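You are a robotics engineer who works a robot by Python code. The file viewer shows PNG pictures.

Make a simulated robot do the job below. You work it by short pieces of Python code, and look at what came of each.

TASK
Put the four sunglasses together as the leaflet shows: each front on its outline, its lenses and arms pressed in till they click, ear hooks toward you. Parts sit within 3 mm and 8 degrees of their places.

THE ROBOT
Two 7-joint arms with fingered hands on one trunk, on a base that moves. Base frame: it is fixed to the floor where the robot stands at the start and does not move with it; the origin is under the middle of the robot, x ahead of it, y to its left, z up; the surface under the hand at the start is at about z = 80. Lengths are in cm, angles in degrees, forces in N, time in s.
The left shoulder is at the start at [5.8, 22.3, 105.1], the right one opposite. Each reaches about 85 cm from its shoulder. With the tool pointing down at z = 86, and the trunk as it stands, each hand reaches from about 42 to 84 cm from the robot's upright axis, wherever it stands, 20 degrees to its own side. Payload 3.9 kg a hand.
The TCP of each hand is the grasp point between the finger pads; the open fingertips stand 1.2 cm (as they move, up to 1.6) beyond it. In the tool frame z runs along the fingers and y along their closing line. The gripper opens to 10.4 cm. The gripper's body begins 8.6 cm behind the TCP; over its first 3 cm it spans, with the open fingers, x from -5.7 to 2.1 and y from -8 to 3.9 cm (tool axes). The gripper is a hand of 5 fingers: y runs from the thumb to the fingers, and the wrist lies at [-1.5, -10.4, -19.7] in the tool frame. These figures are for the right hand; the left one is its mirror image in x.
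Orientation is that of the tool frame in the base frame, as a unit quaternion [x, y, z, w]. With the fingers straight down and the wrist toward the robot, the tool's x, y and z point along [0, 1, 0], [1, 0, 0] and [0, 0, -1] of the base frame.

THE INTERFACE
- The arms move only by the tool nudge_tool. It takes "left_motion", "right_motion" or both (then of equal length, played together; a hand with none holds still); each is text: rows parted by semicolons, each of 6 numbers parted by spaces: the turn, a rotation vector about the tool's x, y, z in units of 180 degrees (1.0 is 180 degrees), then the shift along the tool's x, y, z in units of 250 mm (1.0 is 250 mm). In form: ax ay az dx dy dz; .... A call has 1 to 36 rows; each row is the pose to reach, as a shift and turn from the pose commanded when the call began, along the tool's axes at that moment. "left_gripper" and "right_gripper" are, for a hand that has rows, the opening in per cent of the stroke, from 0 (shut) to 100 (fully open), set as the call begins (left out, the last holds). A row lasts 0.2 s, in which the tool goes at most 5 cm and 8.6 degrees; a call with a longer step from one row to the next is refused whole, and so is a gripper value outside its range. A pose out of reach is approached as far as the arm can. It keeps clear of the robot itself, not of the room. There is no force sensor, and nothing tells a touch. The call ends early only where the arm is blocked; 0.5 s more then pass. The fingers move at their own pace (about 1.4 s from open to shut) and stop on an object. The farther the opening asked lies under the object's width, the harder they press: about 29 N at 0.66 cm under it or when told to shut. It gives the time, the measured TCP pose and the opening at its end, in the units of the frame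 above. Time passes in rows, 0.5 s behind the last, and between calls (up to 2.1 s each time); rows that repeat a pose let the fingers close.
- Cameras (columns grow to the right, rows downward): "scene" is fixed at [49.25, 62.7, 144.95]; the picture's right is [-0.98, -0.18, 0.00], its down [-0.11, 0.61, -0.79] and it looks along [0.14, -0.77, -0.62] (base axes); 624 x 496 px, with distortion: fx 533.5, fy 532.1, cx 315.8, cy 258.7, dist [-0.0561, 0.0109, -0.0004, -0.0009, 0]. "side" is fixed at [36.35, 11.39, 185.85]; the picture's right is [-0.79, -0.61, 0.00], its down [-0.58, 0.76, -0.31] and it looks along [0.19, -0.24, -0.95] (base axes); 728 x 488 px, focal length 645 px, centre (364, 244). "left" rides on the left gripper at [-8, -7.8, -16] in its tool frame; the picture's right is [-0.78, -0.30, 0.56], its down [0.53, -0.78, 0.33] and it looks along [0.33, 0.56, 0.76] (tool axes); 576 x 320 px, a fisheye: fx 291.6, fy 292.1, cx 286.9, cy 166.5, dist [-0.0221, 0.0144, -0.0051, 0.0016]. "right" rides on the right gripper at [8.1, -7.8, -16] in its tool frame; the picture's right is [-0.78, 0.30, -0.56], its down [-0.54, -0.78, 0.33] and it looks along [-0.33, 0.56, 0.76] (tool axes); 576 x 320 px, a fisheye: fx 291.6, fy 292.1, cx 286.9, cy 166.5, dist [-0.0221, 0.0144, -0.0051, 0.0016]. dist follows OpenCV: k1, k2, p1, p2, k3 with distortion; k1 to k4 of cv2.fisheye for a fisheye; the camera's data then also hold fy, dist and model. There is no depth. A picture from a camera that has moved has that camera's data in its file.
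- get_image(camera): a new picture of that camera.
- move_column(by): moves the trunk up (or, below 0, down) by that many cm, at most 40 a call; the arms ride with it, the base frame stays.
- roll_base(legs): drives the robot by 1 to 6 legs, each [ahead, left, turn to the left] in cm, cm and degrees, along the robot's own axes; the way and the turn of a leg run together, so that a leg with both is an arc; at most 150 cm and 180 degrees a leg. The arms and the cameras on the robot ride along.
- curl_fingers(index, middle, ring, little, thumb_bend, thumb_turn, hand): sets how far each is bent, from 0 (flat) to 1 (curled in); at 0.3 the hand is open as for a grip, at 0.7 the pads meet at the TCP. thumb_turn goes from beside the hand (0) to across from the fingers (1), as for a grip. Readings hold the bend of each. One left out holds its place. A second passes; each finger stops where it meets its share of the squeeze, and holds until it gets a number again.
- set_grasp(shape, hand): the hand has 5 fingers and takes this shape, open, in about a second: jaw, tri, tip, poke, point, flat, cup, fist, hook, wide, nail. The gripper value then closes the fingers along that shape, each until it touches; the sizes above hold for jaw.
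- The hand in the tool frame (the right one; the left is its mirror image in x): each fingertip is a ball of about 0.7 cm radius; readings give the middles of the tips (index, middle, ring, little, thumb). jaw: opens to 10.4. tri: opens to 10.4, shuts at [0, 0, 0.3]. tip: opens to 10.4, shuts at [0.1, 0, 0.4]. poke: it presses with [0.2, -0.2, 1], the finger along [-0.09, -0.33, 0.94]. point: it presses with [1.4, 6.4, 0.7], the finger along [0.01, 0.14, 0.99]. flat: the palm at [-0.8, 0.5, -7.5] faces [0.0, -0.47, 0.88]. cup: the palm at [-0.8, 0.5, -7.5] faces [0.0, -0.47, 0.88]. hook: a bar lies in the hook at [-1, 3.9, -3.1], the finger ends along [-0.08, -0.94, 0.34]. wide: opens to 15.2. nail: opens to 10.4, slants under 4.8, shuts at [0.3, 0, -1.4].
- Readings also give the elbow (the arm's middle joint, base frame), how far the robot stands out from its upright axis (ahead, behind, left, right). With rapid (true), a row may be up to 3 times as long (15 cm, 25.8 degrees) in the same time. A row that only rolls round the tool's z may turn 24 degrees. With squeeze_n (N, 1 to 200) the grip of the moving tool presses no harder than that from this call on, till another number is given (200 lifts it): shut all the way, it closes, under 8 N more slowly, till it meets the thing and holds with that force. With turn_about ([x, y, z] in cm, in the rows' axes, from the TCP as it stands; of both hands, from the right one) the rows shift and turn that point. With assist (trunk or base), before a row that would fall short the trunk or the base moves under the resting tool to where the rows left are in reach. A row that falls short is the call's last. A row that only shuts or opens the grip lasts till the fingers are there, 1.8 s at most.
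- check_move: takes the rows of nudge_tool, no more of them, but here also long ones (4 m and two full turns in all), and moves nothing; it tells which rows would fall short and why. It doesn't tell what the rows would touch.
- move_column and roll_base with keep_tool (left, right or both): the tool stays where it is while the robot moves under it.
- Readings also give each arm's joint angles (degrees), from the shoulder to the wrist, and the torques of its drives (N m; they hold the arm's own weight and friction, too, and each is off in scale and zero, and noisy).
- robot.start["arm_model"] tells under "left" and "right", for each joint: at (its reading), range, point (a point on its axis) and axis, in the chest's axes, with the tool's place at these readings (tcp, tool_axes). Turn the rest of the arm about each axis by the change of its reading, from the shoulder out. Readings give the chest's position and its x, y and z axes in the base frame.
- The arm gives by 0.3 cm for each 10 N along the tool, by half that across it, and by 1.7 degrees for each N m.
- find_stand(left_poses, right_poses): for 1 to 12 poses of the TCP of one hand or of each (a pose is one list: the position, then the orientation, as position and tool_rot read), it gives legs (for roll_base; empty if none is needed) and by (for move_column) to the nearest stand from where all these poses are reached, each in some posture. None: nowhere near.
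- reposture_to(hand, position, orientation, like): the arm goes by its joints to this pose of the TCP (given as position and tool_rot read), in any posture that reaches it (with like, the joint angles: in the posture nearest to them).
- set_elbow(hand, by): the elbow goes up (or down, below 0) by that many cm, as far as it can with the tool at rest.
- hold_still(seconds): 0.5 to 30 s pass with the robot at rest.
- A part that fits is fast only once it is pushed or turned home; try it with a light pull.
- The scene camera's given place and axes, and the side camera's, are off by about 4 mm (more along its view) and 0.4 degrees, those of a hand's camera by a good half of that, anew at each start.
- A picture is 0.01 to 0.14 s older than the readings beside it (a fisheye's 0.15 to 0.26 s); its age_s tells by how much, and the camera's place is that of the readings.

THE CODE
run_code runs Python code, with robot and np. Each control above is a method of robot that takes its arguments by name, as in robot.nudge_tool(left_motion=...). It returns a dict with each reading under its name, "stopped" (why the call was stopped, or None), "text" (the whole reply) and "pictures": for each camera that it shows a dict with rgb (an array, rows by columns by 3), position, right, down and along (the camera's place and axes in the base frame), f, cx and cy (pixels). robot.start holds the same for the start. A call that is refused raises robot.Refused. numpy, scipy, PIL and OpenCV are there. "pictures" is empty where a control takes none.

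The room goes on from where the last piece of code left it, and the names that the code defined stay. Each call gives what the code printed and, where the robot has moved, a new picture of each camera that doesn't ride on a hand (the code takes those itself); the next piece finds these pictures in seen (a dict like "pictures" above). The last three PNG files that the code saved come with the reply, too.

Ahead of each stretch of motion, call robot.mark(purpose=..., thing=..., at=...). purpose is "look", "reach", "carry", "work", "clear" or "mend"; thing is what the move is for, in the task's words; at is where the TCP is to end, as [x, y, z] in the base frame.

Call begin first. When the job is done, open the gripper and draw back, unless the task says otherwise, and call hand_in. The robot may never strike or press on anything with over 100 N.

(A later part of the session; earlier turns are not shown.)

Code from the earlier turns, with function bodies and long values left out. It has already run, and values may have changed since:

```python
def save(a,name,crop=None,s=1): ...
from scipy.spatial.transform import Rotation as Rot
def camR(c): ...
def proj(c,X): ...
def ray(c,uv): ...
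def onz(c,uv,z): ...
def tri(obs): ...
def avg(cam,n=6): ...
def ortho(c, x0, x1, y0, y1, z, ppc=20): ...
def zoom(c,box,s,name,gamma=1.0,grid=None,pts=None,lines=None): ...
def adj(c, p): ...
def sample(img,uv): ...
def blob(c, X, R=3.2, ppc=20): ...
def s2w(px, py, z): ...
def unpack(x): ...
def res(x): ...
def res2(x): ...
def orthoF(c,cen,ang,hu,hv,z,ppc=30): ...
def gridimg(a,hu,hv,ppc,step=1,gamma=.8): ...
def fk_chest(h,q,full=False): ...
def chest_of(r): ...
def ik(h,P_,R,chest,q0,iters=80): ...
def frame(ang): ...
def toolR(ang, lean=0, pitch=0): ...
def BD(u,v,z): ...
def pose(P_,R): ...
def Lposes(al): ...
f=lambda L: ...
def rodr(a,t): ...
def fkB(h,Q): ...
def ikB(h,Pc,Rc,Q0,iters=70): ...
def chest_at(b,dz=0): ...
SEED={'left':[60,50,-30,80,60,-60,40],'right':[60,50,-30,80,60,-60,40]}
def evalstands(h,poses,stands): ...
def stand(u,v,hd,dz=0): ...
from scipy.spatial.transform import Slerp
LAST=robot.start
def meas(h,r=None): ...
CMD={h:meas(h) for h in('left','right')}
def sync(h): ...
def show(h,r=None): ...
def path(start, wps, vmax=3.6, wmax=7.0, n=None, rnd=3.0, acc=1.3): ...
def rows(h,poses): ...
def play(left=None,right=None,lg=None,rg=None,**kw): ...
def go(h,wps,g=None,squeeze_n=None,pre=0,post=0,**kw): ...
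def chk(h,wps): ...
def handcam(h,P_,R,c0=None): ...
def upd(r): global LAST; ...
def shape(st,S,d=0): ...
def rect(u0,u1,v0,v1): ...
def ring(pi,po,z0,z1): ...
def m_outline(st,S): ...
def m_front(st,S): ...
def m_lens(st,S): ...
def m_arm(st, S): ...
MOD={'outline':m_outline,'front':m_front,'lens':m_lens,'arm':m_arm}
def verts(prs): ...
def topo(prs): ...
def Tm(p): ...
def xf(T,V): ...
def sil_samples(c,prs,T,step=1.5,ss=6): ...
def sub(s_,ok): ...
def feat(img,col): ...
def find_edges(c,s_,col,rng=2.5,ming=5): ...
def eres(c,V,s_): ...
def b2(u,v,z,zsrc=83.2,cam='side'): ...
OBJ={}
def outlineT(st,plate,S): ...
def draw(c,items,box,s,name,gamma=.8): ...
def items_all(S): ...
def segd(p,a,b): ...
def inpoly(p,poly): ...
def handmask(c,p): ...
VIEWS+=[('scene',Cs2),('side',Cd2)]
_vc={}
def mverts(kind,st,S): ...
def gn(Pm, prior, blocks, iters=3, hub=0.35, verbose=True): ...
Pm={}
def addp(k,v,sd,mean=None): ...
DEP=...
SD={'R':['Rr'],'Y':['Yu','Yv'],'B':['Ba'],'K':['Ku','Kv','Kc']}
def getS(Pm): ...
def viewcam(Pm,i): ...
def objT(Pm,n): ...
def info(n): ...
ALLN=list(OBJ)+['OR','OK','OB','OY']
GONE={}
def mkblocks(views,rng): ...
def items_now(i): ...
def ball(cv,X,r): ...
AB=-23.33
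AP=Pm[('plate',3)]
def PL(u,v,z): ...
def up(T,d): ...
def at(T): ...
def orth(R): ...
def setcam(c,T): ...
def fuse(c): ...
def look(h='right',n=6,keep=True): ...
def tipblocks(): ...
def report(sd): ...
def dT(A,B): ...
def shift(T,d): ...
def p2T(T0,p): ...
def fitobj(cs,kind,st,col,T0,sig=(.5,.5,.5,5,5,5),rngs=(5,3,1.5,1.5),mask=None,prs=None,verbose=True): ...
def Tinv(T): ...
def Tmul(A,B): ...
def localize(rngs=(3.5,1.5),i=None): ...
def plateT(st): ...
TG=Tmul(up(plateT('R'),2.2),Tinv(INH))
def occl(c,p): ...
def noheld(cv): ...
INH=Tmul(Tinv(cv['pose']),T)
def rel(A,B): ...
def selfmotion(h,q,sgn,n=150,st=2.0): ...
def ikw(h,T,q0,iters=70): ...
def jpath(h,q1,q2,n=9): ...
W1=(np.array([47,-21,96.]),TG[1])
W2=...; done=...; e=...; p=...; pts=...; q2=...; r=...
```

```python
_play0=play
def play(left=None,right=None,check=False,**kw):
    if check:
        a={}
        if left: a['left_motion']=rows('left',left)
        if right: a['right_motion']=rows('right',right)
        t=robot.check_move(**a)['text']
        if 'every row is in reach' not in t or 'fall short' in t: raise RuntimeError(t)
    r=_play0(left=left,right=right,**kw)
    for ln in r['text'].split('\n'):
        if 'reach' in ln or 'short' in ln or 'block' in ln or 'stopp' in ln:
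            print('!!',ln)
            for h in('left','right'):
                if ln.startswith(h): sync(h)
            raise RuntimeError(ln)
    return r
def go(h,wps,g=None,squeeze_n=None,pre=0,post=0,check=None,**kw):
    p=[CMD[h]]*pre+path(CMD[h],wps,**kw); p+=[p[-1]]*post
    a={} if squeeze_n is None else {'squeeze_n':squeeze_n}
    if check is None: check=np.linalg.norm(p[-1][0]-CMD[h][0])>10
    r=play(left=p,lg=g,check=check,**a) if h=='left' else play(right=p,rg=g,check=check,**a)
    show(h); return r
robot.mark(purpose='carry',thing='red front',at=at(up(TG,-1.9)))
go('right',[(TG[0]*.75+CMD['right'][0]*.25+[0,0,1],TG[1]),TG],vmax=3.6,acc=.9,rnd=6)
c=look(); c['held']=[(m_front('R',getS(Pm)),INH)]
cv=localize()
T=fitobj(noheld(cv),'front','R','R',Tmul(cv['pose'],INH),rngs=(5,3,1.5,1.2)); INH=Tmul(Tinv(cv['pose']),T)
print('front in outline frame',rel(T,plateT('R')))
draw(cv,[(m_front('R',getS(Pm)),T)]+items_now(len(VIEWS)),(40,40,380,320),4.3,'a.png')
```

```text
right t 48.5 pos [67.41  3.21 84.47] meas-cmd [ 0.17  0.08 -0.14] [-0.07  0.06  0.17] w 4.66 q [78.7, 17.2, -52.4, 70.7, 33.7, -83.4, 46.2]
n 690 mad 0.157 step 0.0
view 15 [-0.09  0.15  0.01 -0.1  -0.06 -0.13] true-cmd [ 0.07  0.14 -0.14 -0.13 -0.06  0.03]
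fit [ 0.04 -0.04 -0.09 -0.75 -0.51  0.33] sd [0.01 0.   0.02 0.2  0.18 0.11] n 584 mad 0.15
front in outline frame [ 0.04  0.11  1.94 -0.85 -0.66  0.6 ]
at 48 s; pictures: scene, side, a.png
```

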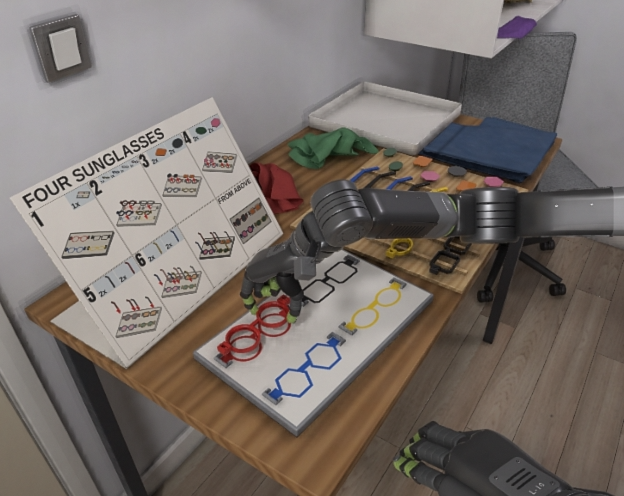

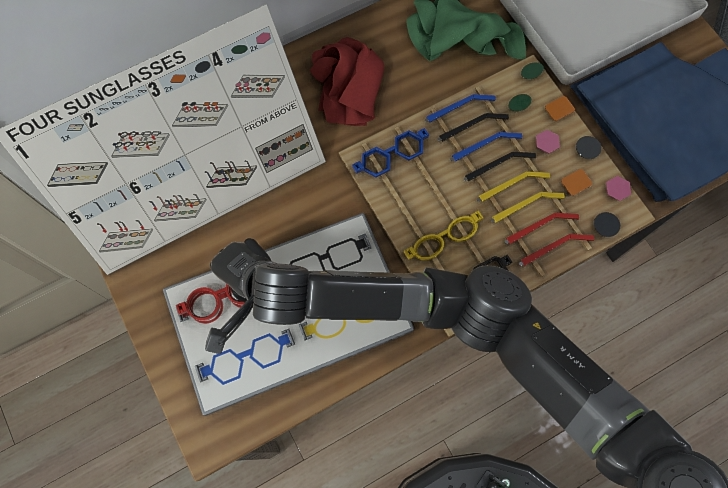

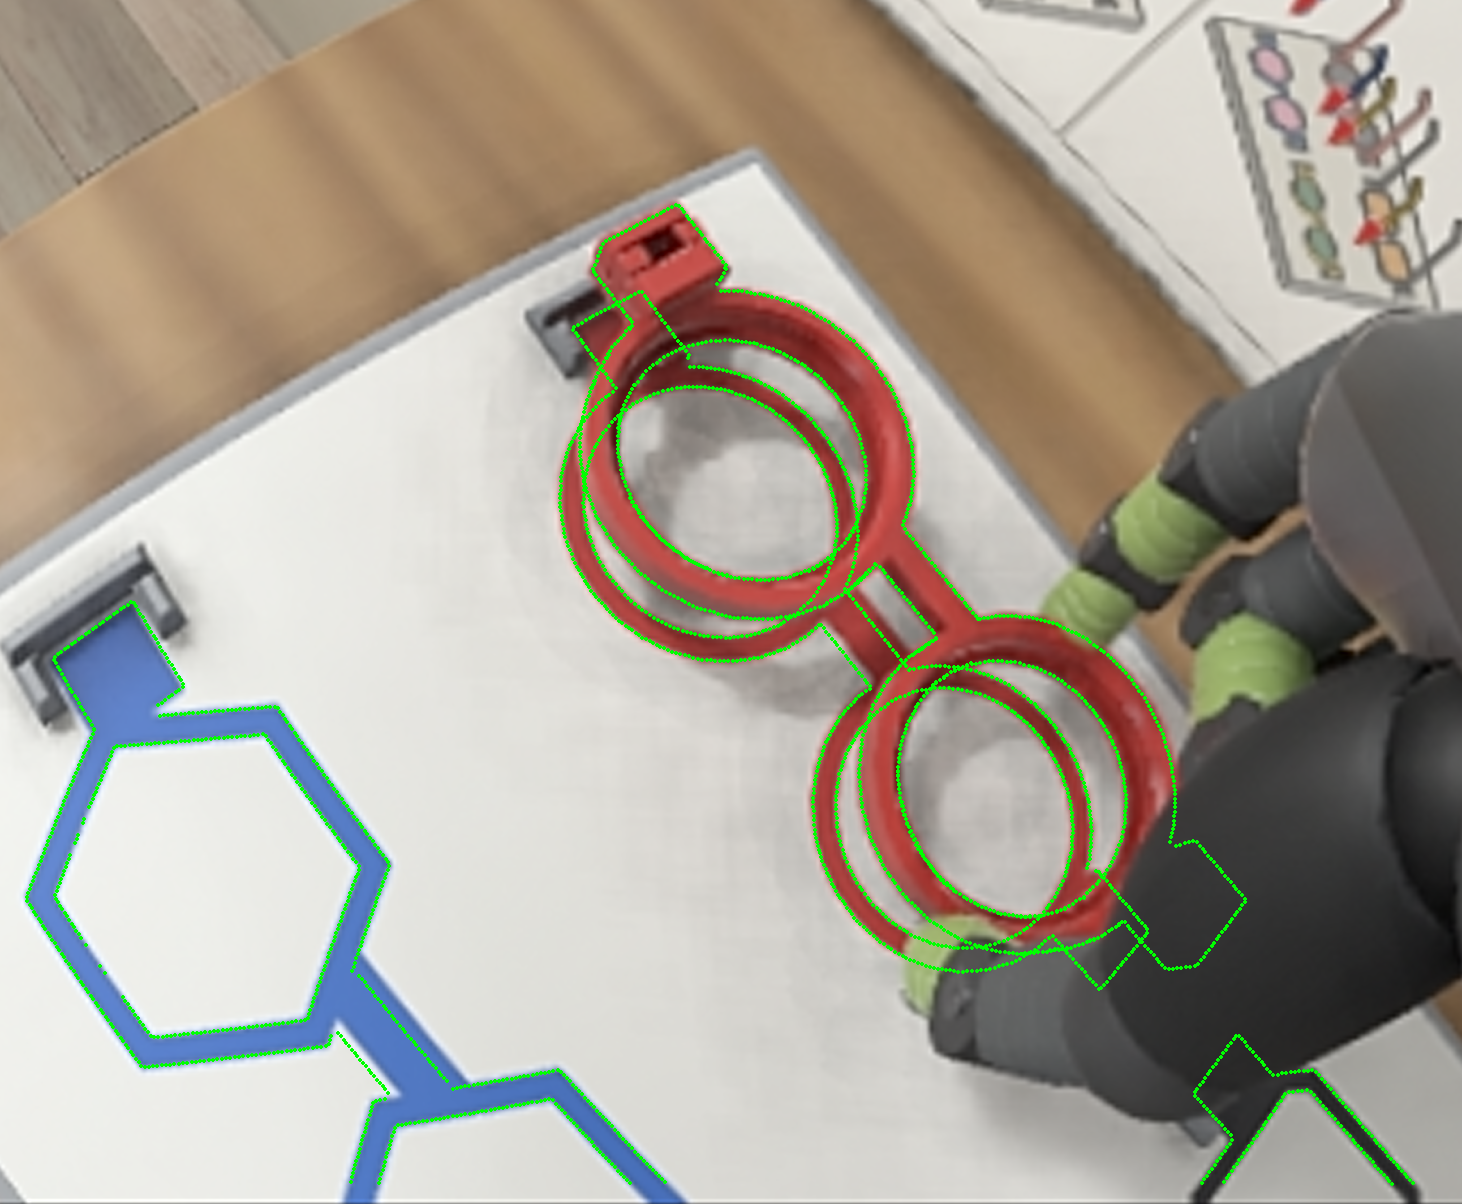

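```python
def m_outline(st,S):
    out=[]
    for s_ in(1,-1):
        o=np.array([0,s_*S['dl']]); out+=ring(shape(st,S,S['oi'])+o,shape(st,S,S['oo'])+o,0,0)
        out.append((rect(S['eu']-.78,S['eu']+.78,s_*5.85,s_*7.4),0,0))
    out.append((rect(S['bu']-.36,S['bu']+.36,-1.3,1.3),0,0))
    return out
MOD['outline']=m_outline; _vc.clear()
tp=xf(cv['pose'],cv['tips']); print('tips in front frame',np.round((tp[[0,4]]-T[0])@T[1],2))
def corr(h,Tnow,Tgoal): return Tmul(Tmul(Tgoal,Tinv(Tnow)),CMD[h])
G=corr('right',T,up(plateT('R'),.25))
go('right',[up(G,.9),G],vmax=.8,acc=.4,rnd=.3)
c=look(); c['held']=[(m_front('R',getS(Pm)),INH)]
cv=localize()
T=fitobj(noheld(cv),'front','R','R',Tmul(cv['pose'],INH),rngs=(2,1.5,1.2))
print('front in outline frame',rel(T,plateT('R')))
zoom(cv,(120,60,380,300),5.5,'a.png',.8)
```

```text
tips in front frame [[ 2.93 -2.08  0.2 ]
 [-2.91 -4.42  0.4 ]]
right t 49.7 pos [67.26  3.05 82.97] meas-cmd [ 0.15 -0.    0.1 ] [-0.06  0.11  0.04] w 4.73 q [76.8, 17.6, -52.2, 71.2, 33.1, -82.1, 47.3]
n 508 mad 0.187 step 0.001
view 16 [ 0.01  0.07 -0.02 -0.15 -0.03 -0.05] true-cmd [ 0.06  0.01  0.11 -0.25 -0.03  0.08]
fit [-0.03 -0.    0.06 -0.64  0.13 -0.23] sd [0.01 0.   0.03 0.26 0.21 0.14] n 455 mad 0.16
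front in outline frame [ 0.03 -0.12  0.54 -0.76  0.09 -0.18]
at 50 s; pictures: scene, side, a.png
```

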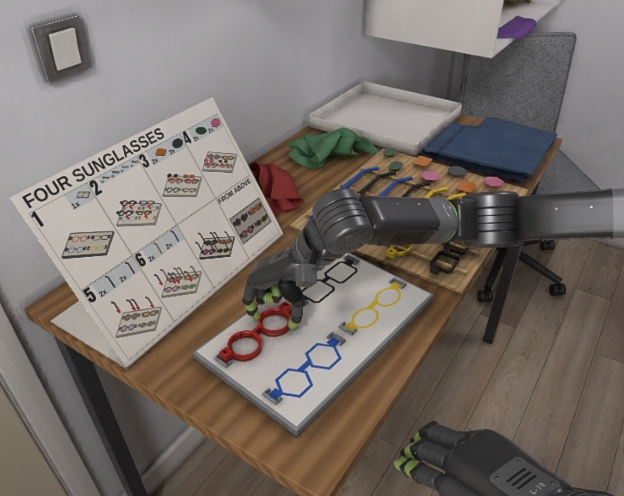

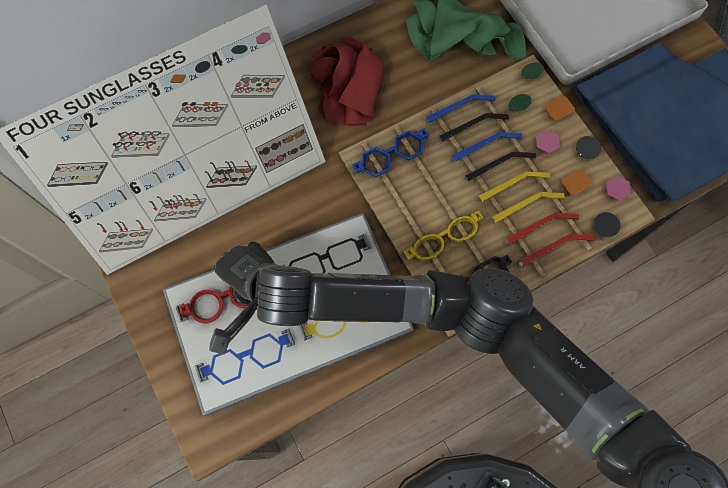

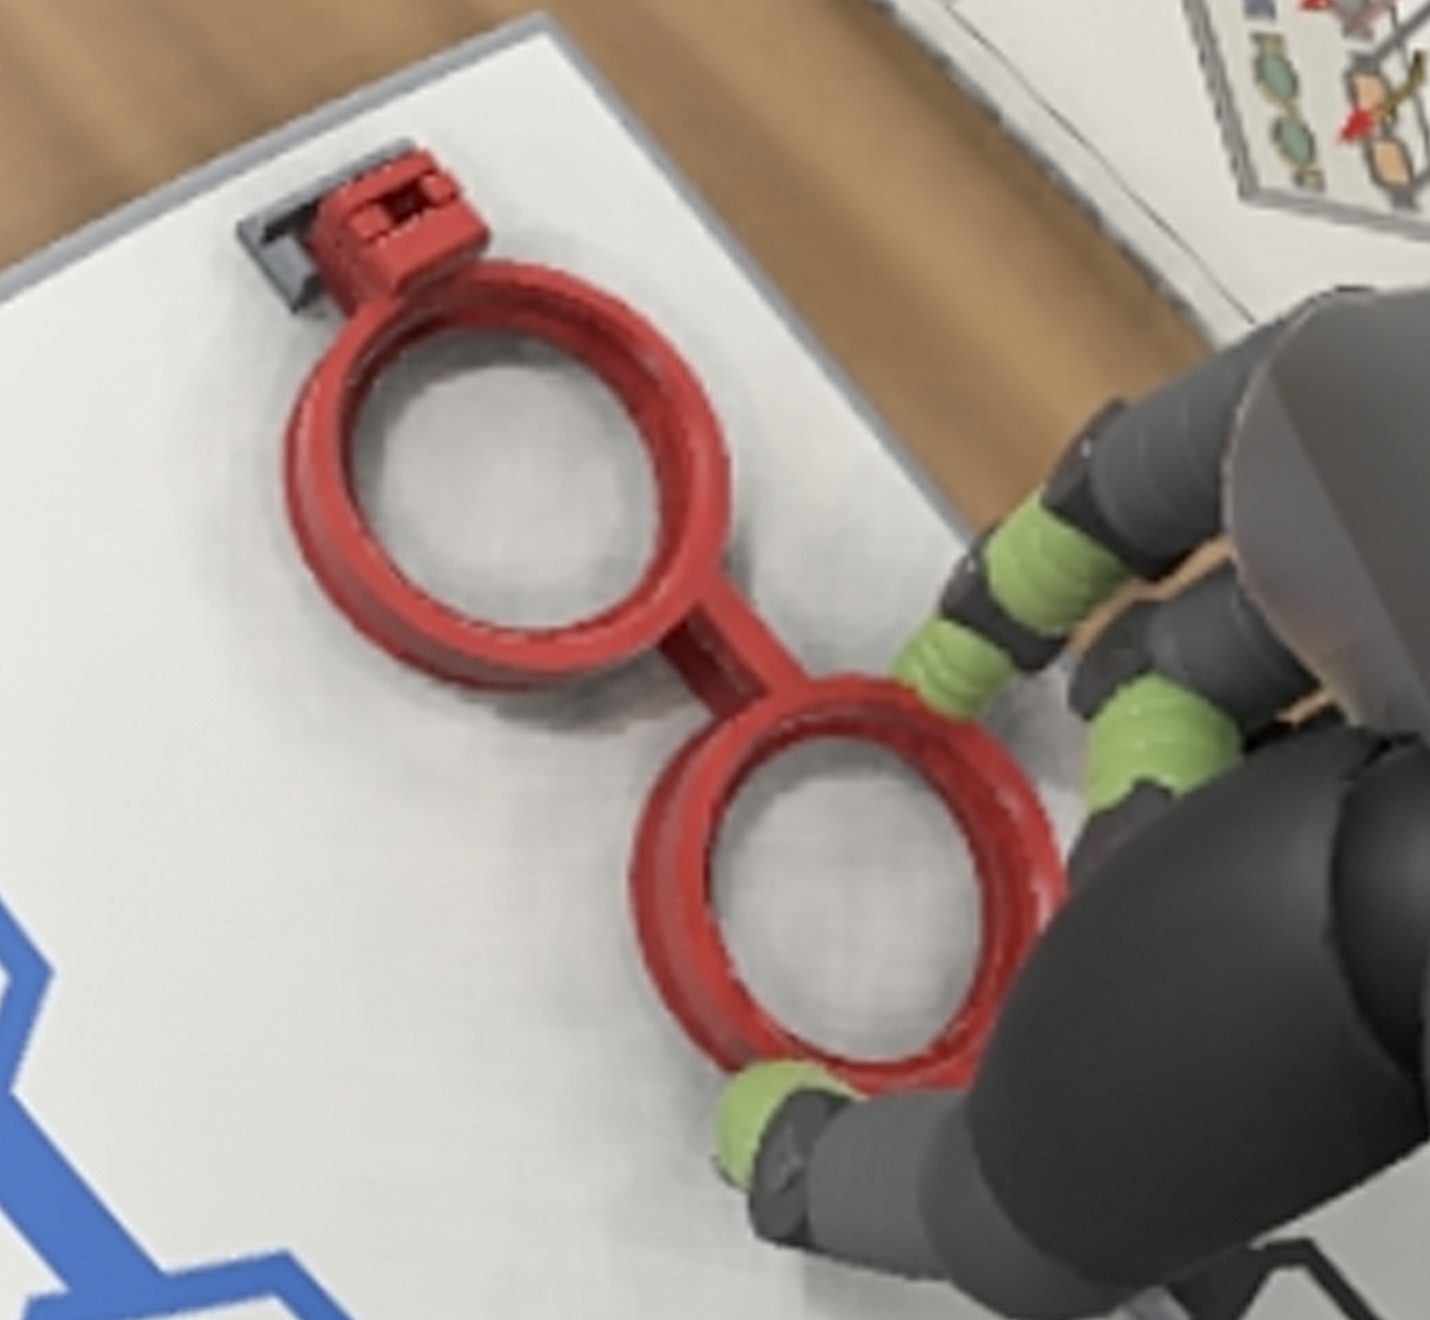

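```python
G=shift(CMD['right'],frame(AP)@np.array([0,.08,.15]))
robot.mark(purpose='clear',thing='red front',at=at(up(G,5)))
play(right=[G]*3+path(G,[up(G,4.0)],vmax=2,acc=.8),rg=61); show('right'); GONE['OR']=len(VIEWS)
c=look(); cv=localize()
T=fitobj(cv,'front','R','R',plateT('R'),sig=(.3,.3,.2,2,2,2),rngs=(3,1.5,1.2))
print('front in outline frame',rel(T,plateT('R')))
zoom(cv,(120,60,380,300),5.5,'a.png',.8)
```

```text
right t 51.8 pos [67.15  3.1  87.09] meas-cmd [-0.   -0.02  0.07] [-0.22  0.12  0.2 ] w 6.57 q [80.6, 16.9, -50.6, 71.0, 34.7, -86.2, 45.9]
n 399 mad 0.133 step 0.0
view 17 [ 0.03  0.17 -0.14 -0.03 -0.03 -0.07] true-cmd [-0.03  0.11 -0.12 -0.29  0.08  0.1 ]
fit [ 0.02 -0.04  0.03 -0.36 -0.81 -0.49] sd [0.01 0.   0.02 0.23 0.28 0.11] n 648 mad 0.14
front in outline frame [ 0.02 -0.04  0.03 -0.36 -0.81 -0.49]
at 52 s; pictures: scene, side, a.png
```

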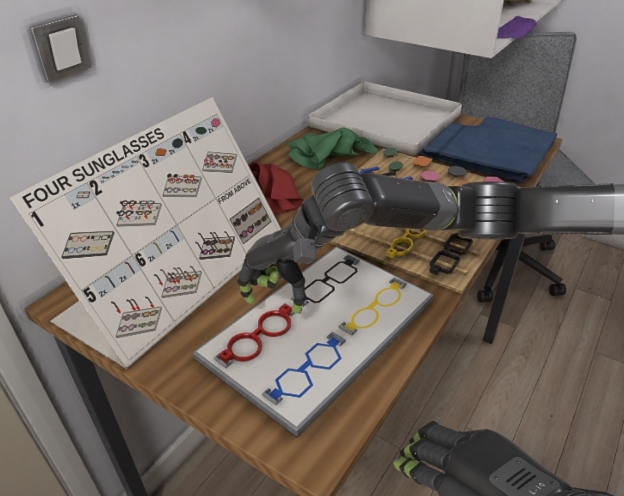

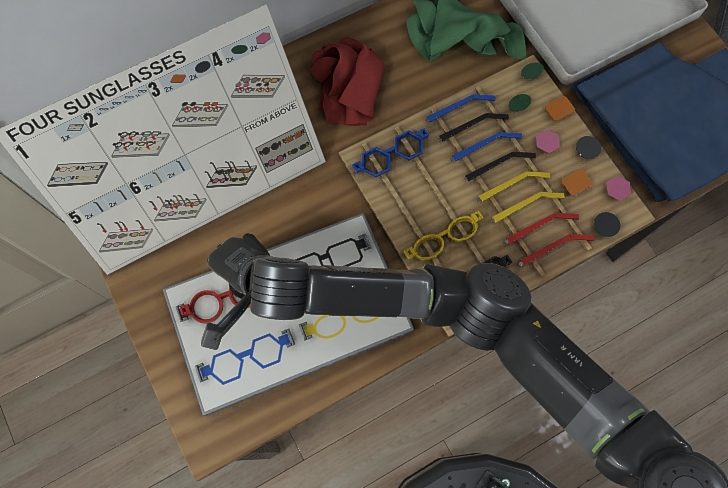

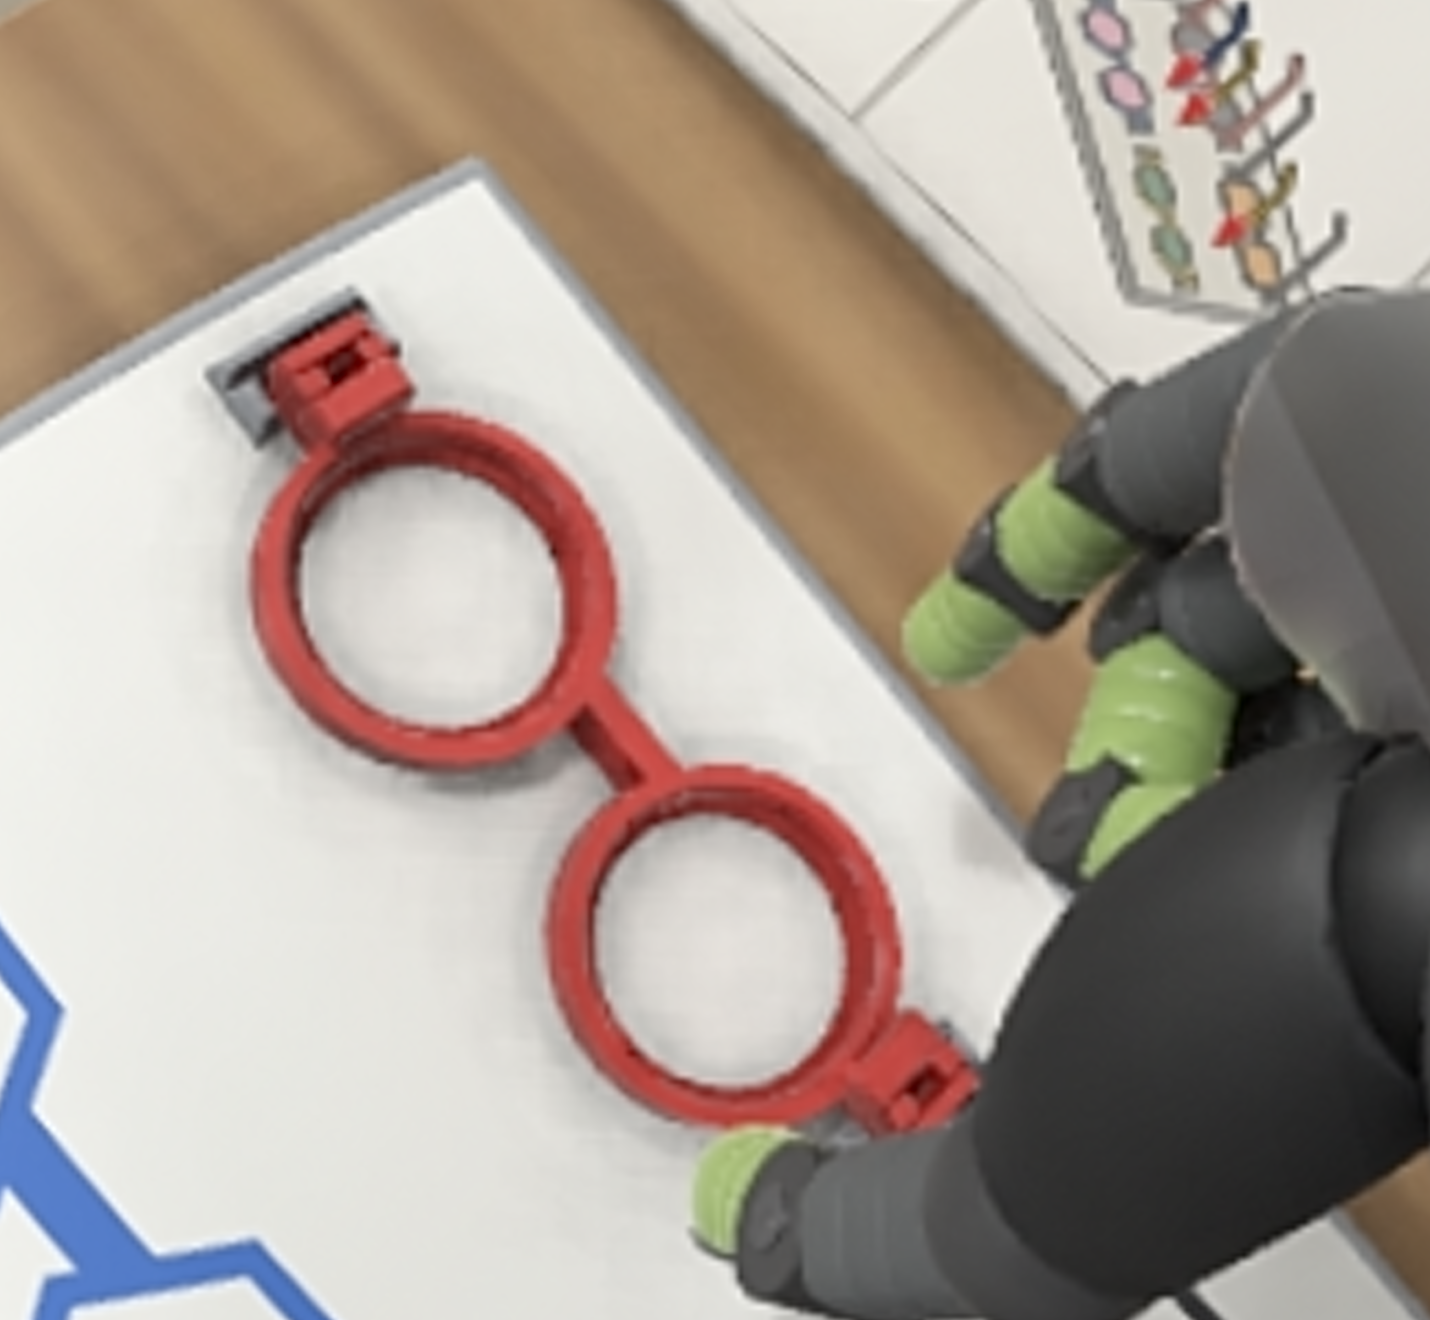

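```python
BORN={}
def addplaced(st,T):
    n='F'+st; yaw=np.degrees(np.arctan2(T[1][1,0],T[1][0,0]))
    OBJ[n]=dict(kind='front',st=st,col=st,p=np.r_[T[0],yaw],onplate=True); ALLN.append(n); BORN[n]=len(VIEWS)-1
    P0=plateT(st)[0]; addp((n,0),T[0][0],.15,P0[0]); addp((n,1),T[0][1],.15,P0[1]); addp((n,3),yaw,1,AP)
def objT(Pm,n):
    if n[0]=='O': return outlineT(n[1],[Pm[('plate',j)] for j in range(4)],Pm)
    return Tm([Pm[(n,0)],Pm[(n,1)],Pm[('plate',2)] if n[0]=='F' else Pm['z'+OBJ[n]['kind']],Pm[(n,3)]])
def present(n,i): return BORN.get(n,0)<=i<GONE.get(n,1e9)
def mkblocks(views,rng):
    B=[]; S=getS(Pm)
    for i in views:
        k,c0=VIEWS[i]
        if k in('left','right') and ('v',i,0) not in Pm:
            for j in range(6): addp(('v',i,j),0,.06 if j<3 else .07)
        c=viewcam(Pm,i)
        for n in ALLN:
            if not present(n,i) or n in c.get('skip',[]): continue
            kind,st,col=info(n); s_=sil_samples(c,MOD[kind](st,S),objT(Pm,n))
            if s_ is None or len(s_['p'])<8: continue
            s_=sub(s_,~occl(c,s_['p'])); V=mverts(kind,st,S)
            if kind=='outline': s_=sub(s_,(abs(V[s_['a'],1])<5.8))
            if n[0]=='F':
                X=V[s_['a']]; ok=~((abs(X[:,1])>5.9)&(X[:,2]<.1)) if st!='K' else abs(X[:,1])<5.9
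                if c.get('lensed') and st in c['lensed']:
                    out=np.sum(s_['n']*(s_['p']-proj(c,xf(objT(Pm,n),np.c_[0*X[:,0],np.sign(X[:,1])*S['dl'],X[:,2]]))),1)>0; ok&=out
                s_=sub(s_,ok)
            if len(s_['p'])<12: continue
            s_=find_edges(c,s_,col,rng)
            if len(s_['p'])<12: continue
            def fn(Pm,i=i,n=n,s_=s_,k=k,kind=kind,st=st,col=col):
                return eres(viewcam(Pm,i),xf(objT(Pm,n),mverts(kind,st,getS(Pm))),s_)-Pm[('bias',k,col)]
            deps=[(k,j) for j in range(6)]+[('v',i,j) for j in range(6)]+[('bias',k,col)]+DEP[kind]+(SD[st] if kind!='arm' else [])+([('plate',j) for j in range(4)]+['bu'] if kind=='outline' else [(n,0),(n,1),(n,3),('plate',2) if n[0]=='F' else 'z'+kind])
            B.append((deps,fn,1/.6))
    return B
def items_now(i): S=getS(Pm); return [(MOD[info(n)[0]](info(n)[1],S),objT(Pm,n)) for n in ALLN if present(n,i)]
addplaced('R',T)
def graspF(st,v,yaw): return (xf(objT(Pm,'f'+st),np.array([0,v,.68]))+frame(AB+yaw)@np.array([.06,0,0]),toolR(AB+yaw,0,1.3))
def arc(A,B,zmin,f=(.15,.85)):
    sl=Slerp([0,1],Rot.from_matrix([A[1],B[1]])); out=[]
    for t in f:
        p=A[0]*(1-t)+B[0]*t; p[2]=max(p[2],zmin); out.append((p,sl(t).as_matrix()))
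    return out+[B]
G=graspF('K',-1.85,0)
robot.mark(purpose='reach',thing='black front',at=at(G))
go('right',arc(CMD['right'],up(G,2.5),88),g=52,acc=.9,rnd=4)
c=look(); cv=localize()
T=fitobj(cv,'front','K','K',objT(Pm,'fK'),sig=(.3,.3,.02,.2,.2,2),rngs=(3,1.5,1.2))
draw(cv,items_now(len(VIEWS)-1),(40,40,380,320),4.3,'a.png')
```

```text
right t 56.2 pos [ 37.48 -23.01  85.03] meas-cmd [ 0.16 -0.15  0.01] [0.22 0.18 0.08] w 5.32 q [35.0, 95.6, -29.5, 137.9, 53.3, -71.7, 76.8]
n 1628 mad 0.214 step 0.001
view 18 [-0.06  0.05  0.04 -0.09 -0.14 -0.04] true-cmd [ 0.07 -0.09 -0.03  0.1  -0.03  0.03]
fit [-0.01  0.01  0.04  0.12 -0.17  0.12] sd [0.01 0.   0.01 0.16 0.16 0.08] n 583 mad 0.16
at 56 s; pictures: scene, side, a.png
```

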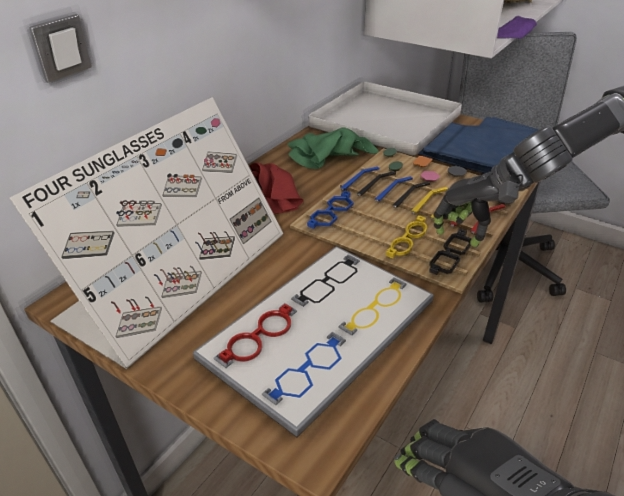

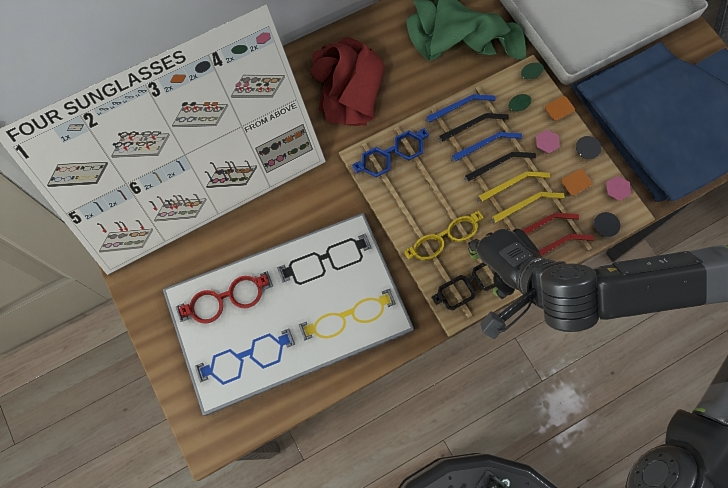

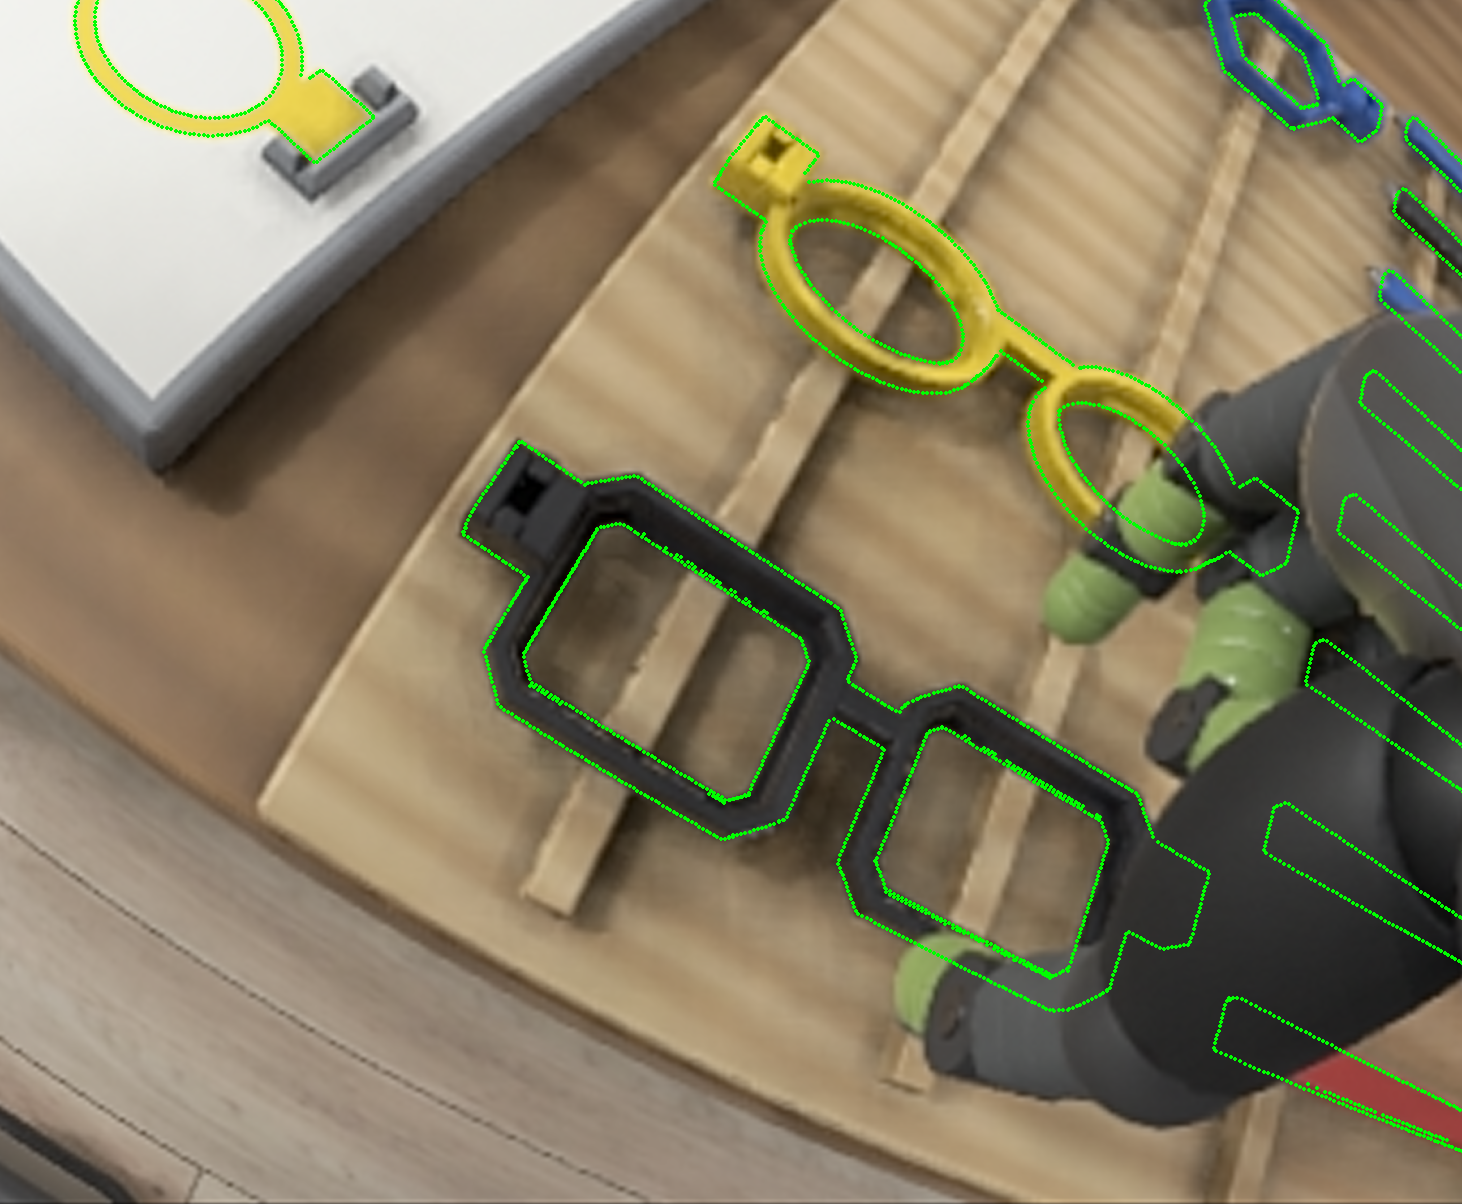

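```python
def pickF(st,G,cv):
    G1=corr('right',cv['pose'],G)
    go('right',[up(G1,1.0),G1],vmax=1.0,acc=.5,rnd=.3)
    play(right=[G1]*3,rg=0,squeeze_n=14); show('right'); print(LAST['right_fingertips'])
    GONE['f'+st]=len(VIEWS)
    return Tmul(Tinv(G),objT(Pm,'f'+st))
def carryF(st,INH):
    TG=Tmul(up(plateT(st),2.2),Tinv(INH))
    robot.mark(purpose='carry',thing={'K':'black','B':'blue','Y':'yellow','R':'red'}[st]+' front',at=at(up(TG,-1.8)))
    go('right',[up(CMD['right'],3.0)]+arc(up(CMD['right'],3),TG,86.5,(.2,.8)),acc=.7,rnd=3,check=True)
    c=look(); c['held']=[(m_front(st,getS(Pm)),INH)]
    cv=localize()
    T=fitobj(noheld(cv),'front',st,st,Tmul(cv['pose'],INH),rngs=(5,3,1.5,1.2)); INH=Tmul(Tinv(cv['pose']),T)
    tp=xf(cv['pose'],cv['tips']); print('front in outline frame',rel(T,plateT(st)),'tips in front frame',np.round((tp[[0,4]]-T[0])@T[1],2).tolist())
    draw(cv,[(m_front(st,getS(Pm)),T)],(40,40,380,320),4.3,'a.png')
    return INH,T,cv
INH=pickF('K',G,cv)
INH,T,cv=carryF('K',INH)
```

```text
right t 57.7 pos [ 37.25 -22.82  82.53] meas-cmd [-0.   -0.05 -0.02] [-0.12 -0.   -0.05] w 5.32 q [32.5, 94.7, -32.6, 138.3, 47.4, -70.0, 79.7]
right t 59.3 pos [ 37.25 -22.82  82.52] meas-cmd [-0.   -0.05 -0.03] [-0.12 -0.   -0.05] w 3.88 q [32.5, 94.7, -32.6, 138.3, 47.4, -70.0, 79.7]
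[[0.01, 2.59, 0.35], [-0.92, -0.24, -5.34], [-2.48, -0.76, -6.07], [-3.57, -0.66, -6.67], [0.0, -2.83, 0.33]]
right t 62.4 pos [ 59.26 -10.82  84.75] meas-cmd [ 0.27 -0.    0.01] [0.14 0.17 0.27] w 3.88 q [68.4, 35.1, -45.1, 96.1, 27.6, -101.5, 62.7]
n 852 mad 0.174 step 0.001
view 19 [-0.08  0.04 -0.01 -0.04  0.17 -0.06] true-cmd [ 0.09  0.03 -0.07  0.06  0.35  0.24]
fit [-0.06  0.11  0.   -1.55 -0.29 -0.83] sd [0.01 0.   0.02 0.25 0.21 0.13] n 582 mad 0.18
front in outline frame [-0.02  0.18  2.13 -1.67  0.04 -0.58] tips in front frame [[2.75, -1.92, 0.32], [-2.67, -2.01, 0.25]]
at 62 s; pictures: scene, side, a.png
```

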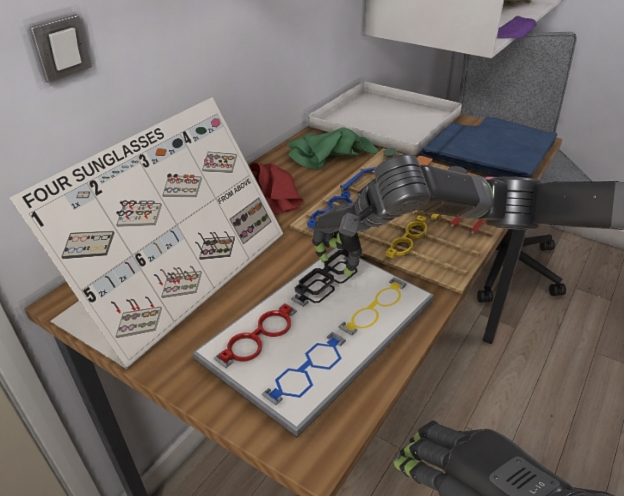

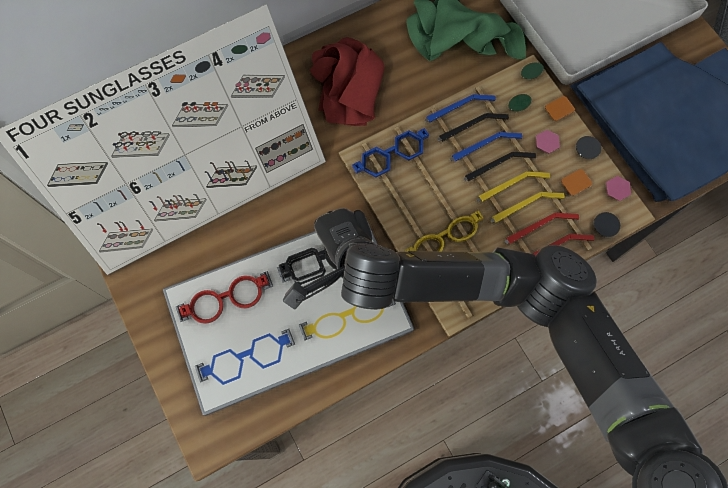

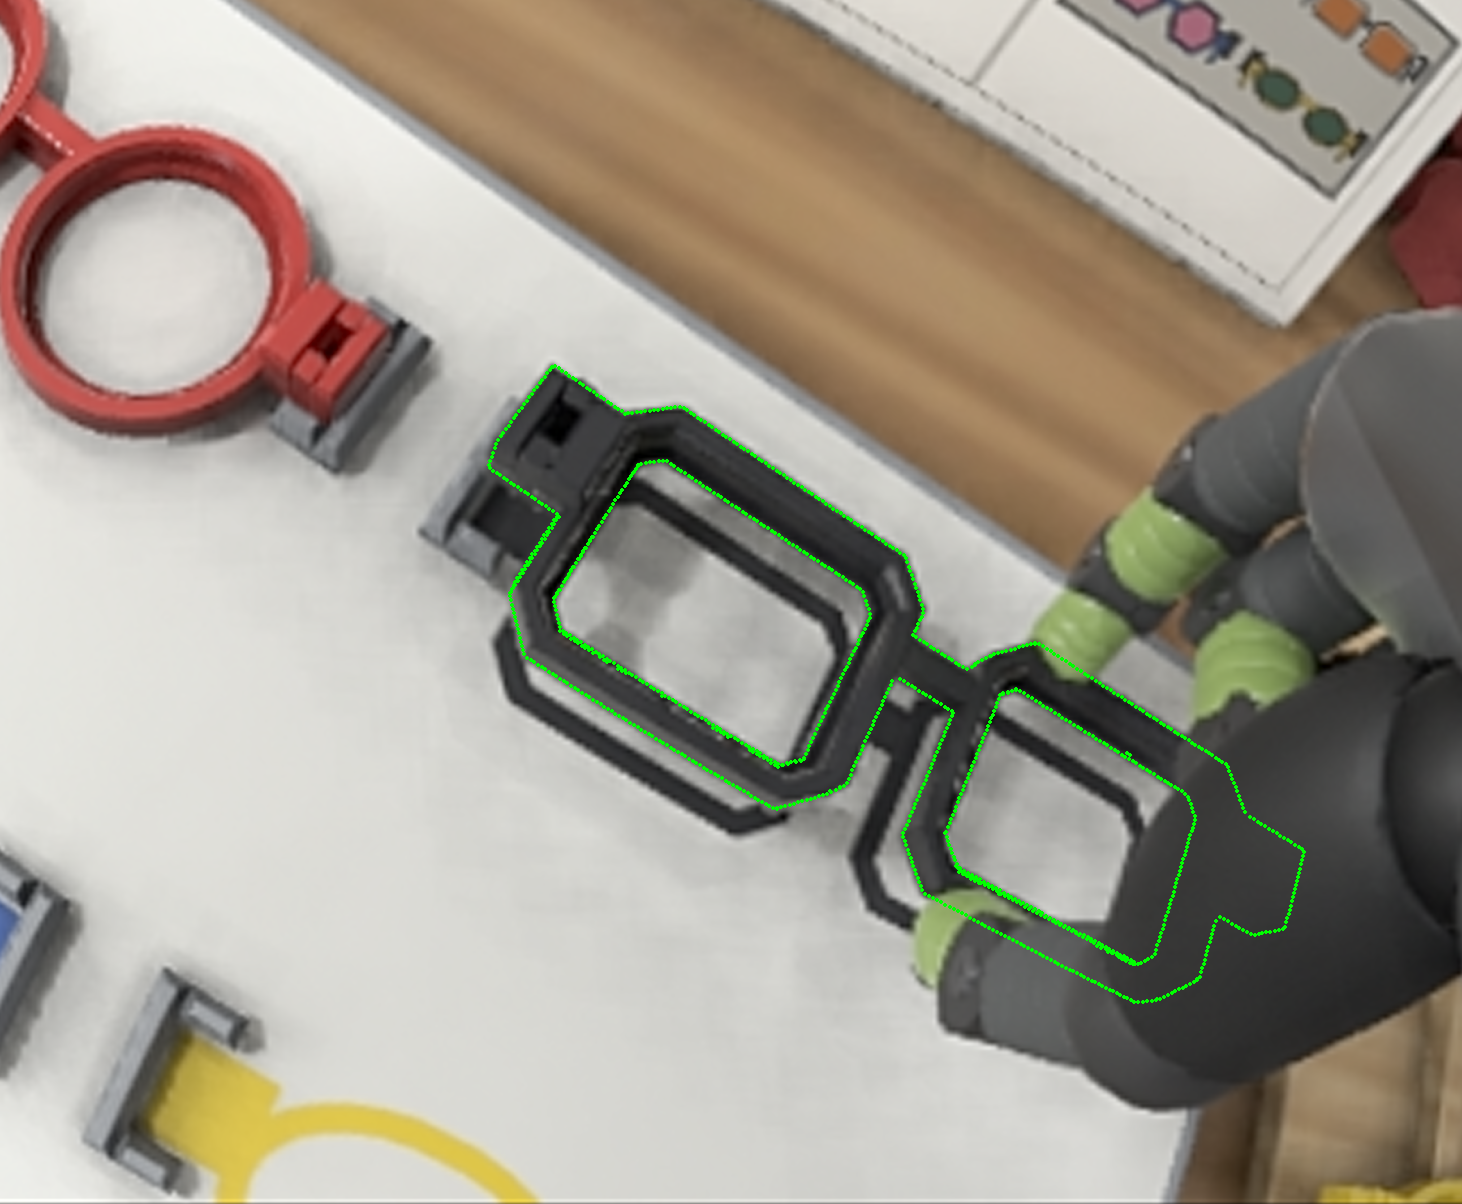

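```python
NAME={'K':'black','B':'blue','Y':'yellow','R':'red'}
def placeF(st,T,cv,g):
    tp=xf(cv['pose'],cv['tips']); tz=((tp[[0,4]]-T[0])@T[1])[:,2].min()
    G=corr('right',T,up(plateT(st),max(.66-tz,.05)))
    go('right',[up(G,1.0),G],vmax=.8,acc=.4,rnd=.3)
    robot.mark(purpose='clear',thing=NAME[st]+' front',at=at(up(G,4)))
    play(right=[G]*3+path(G,[up(G,4.0)],vmax=2,acc=.8),rg=g); show('right'); GONE['O'+st]=len(VIEWS)
    c=look(); cv=localize()
    T=fitobj(cv,'front',st,st,plateT(st),sig=(.3,.3,.2,2,2,2),rngs=(3,1.5,1.2))
    print('front in outline frame',rel(T,plateT(st)))
    zoom(cv,(100,60,380,300),5,'a.png',.7)
    return T
T=placeF('K',T,cv,52)
```

```text
right t 64.4 pos [ 58.92 -10.96  83.1 ] meas-cmd [-0.    0.05  0.14] [-0.22  0.34  0.22] w 3.88 q [65.4, 36.3, -44.5, 97.2, 27.1, -98.4, 63.5]
right t 67.2 pos [ 58.98 -10.99  86.92] meas-cmd [ 0.06  0.02 -0.04] [-0.16  0.25  0.06] w 5.48 q [69.8, 36.0, -44.0, 97.4, 29.6, -102.4, 62.4]
n 665 mad 0.189 step 0.003
view 20 [-0.1  -0.01 -0.26  0.03  0.05  0.04] true-cmd [-0.07  0.01 -0.36 -0.19  0.28  0.15]
fit [ 0.07 -0.02  0.07 -0.15  0.16  0.05] sd [0.01 0.01 0.03 0.31 0.37 0.14] n 526 mad 0.16
front in outline frame [ 0.07 -0.02  0.07 -0.15  0.16  0.05]
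at 67 s; pictures: scene, side, a.png
```

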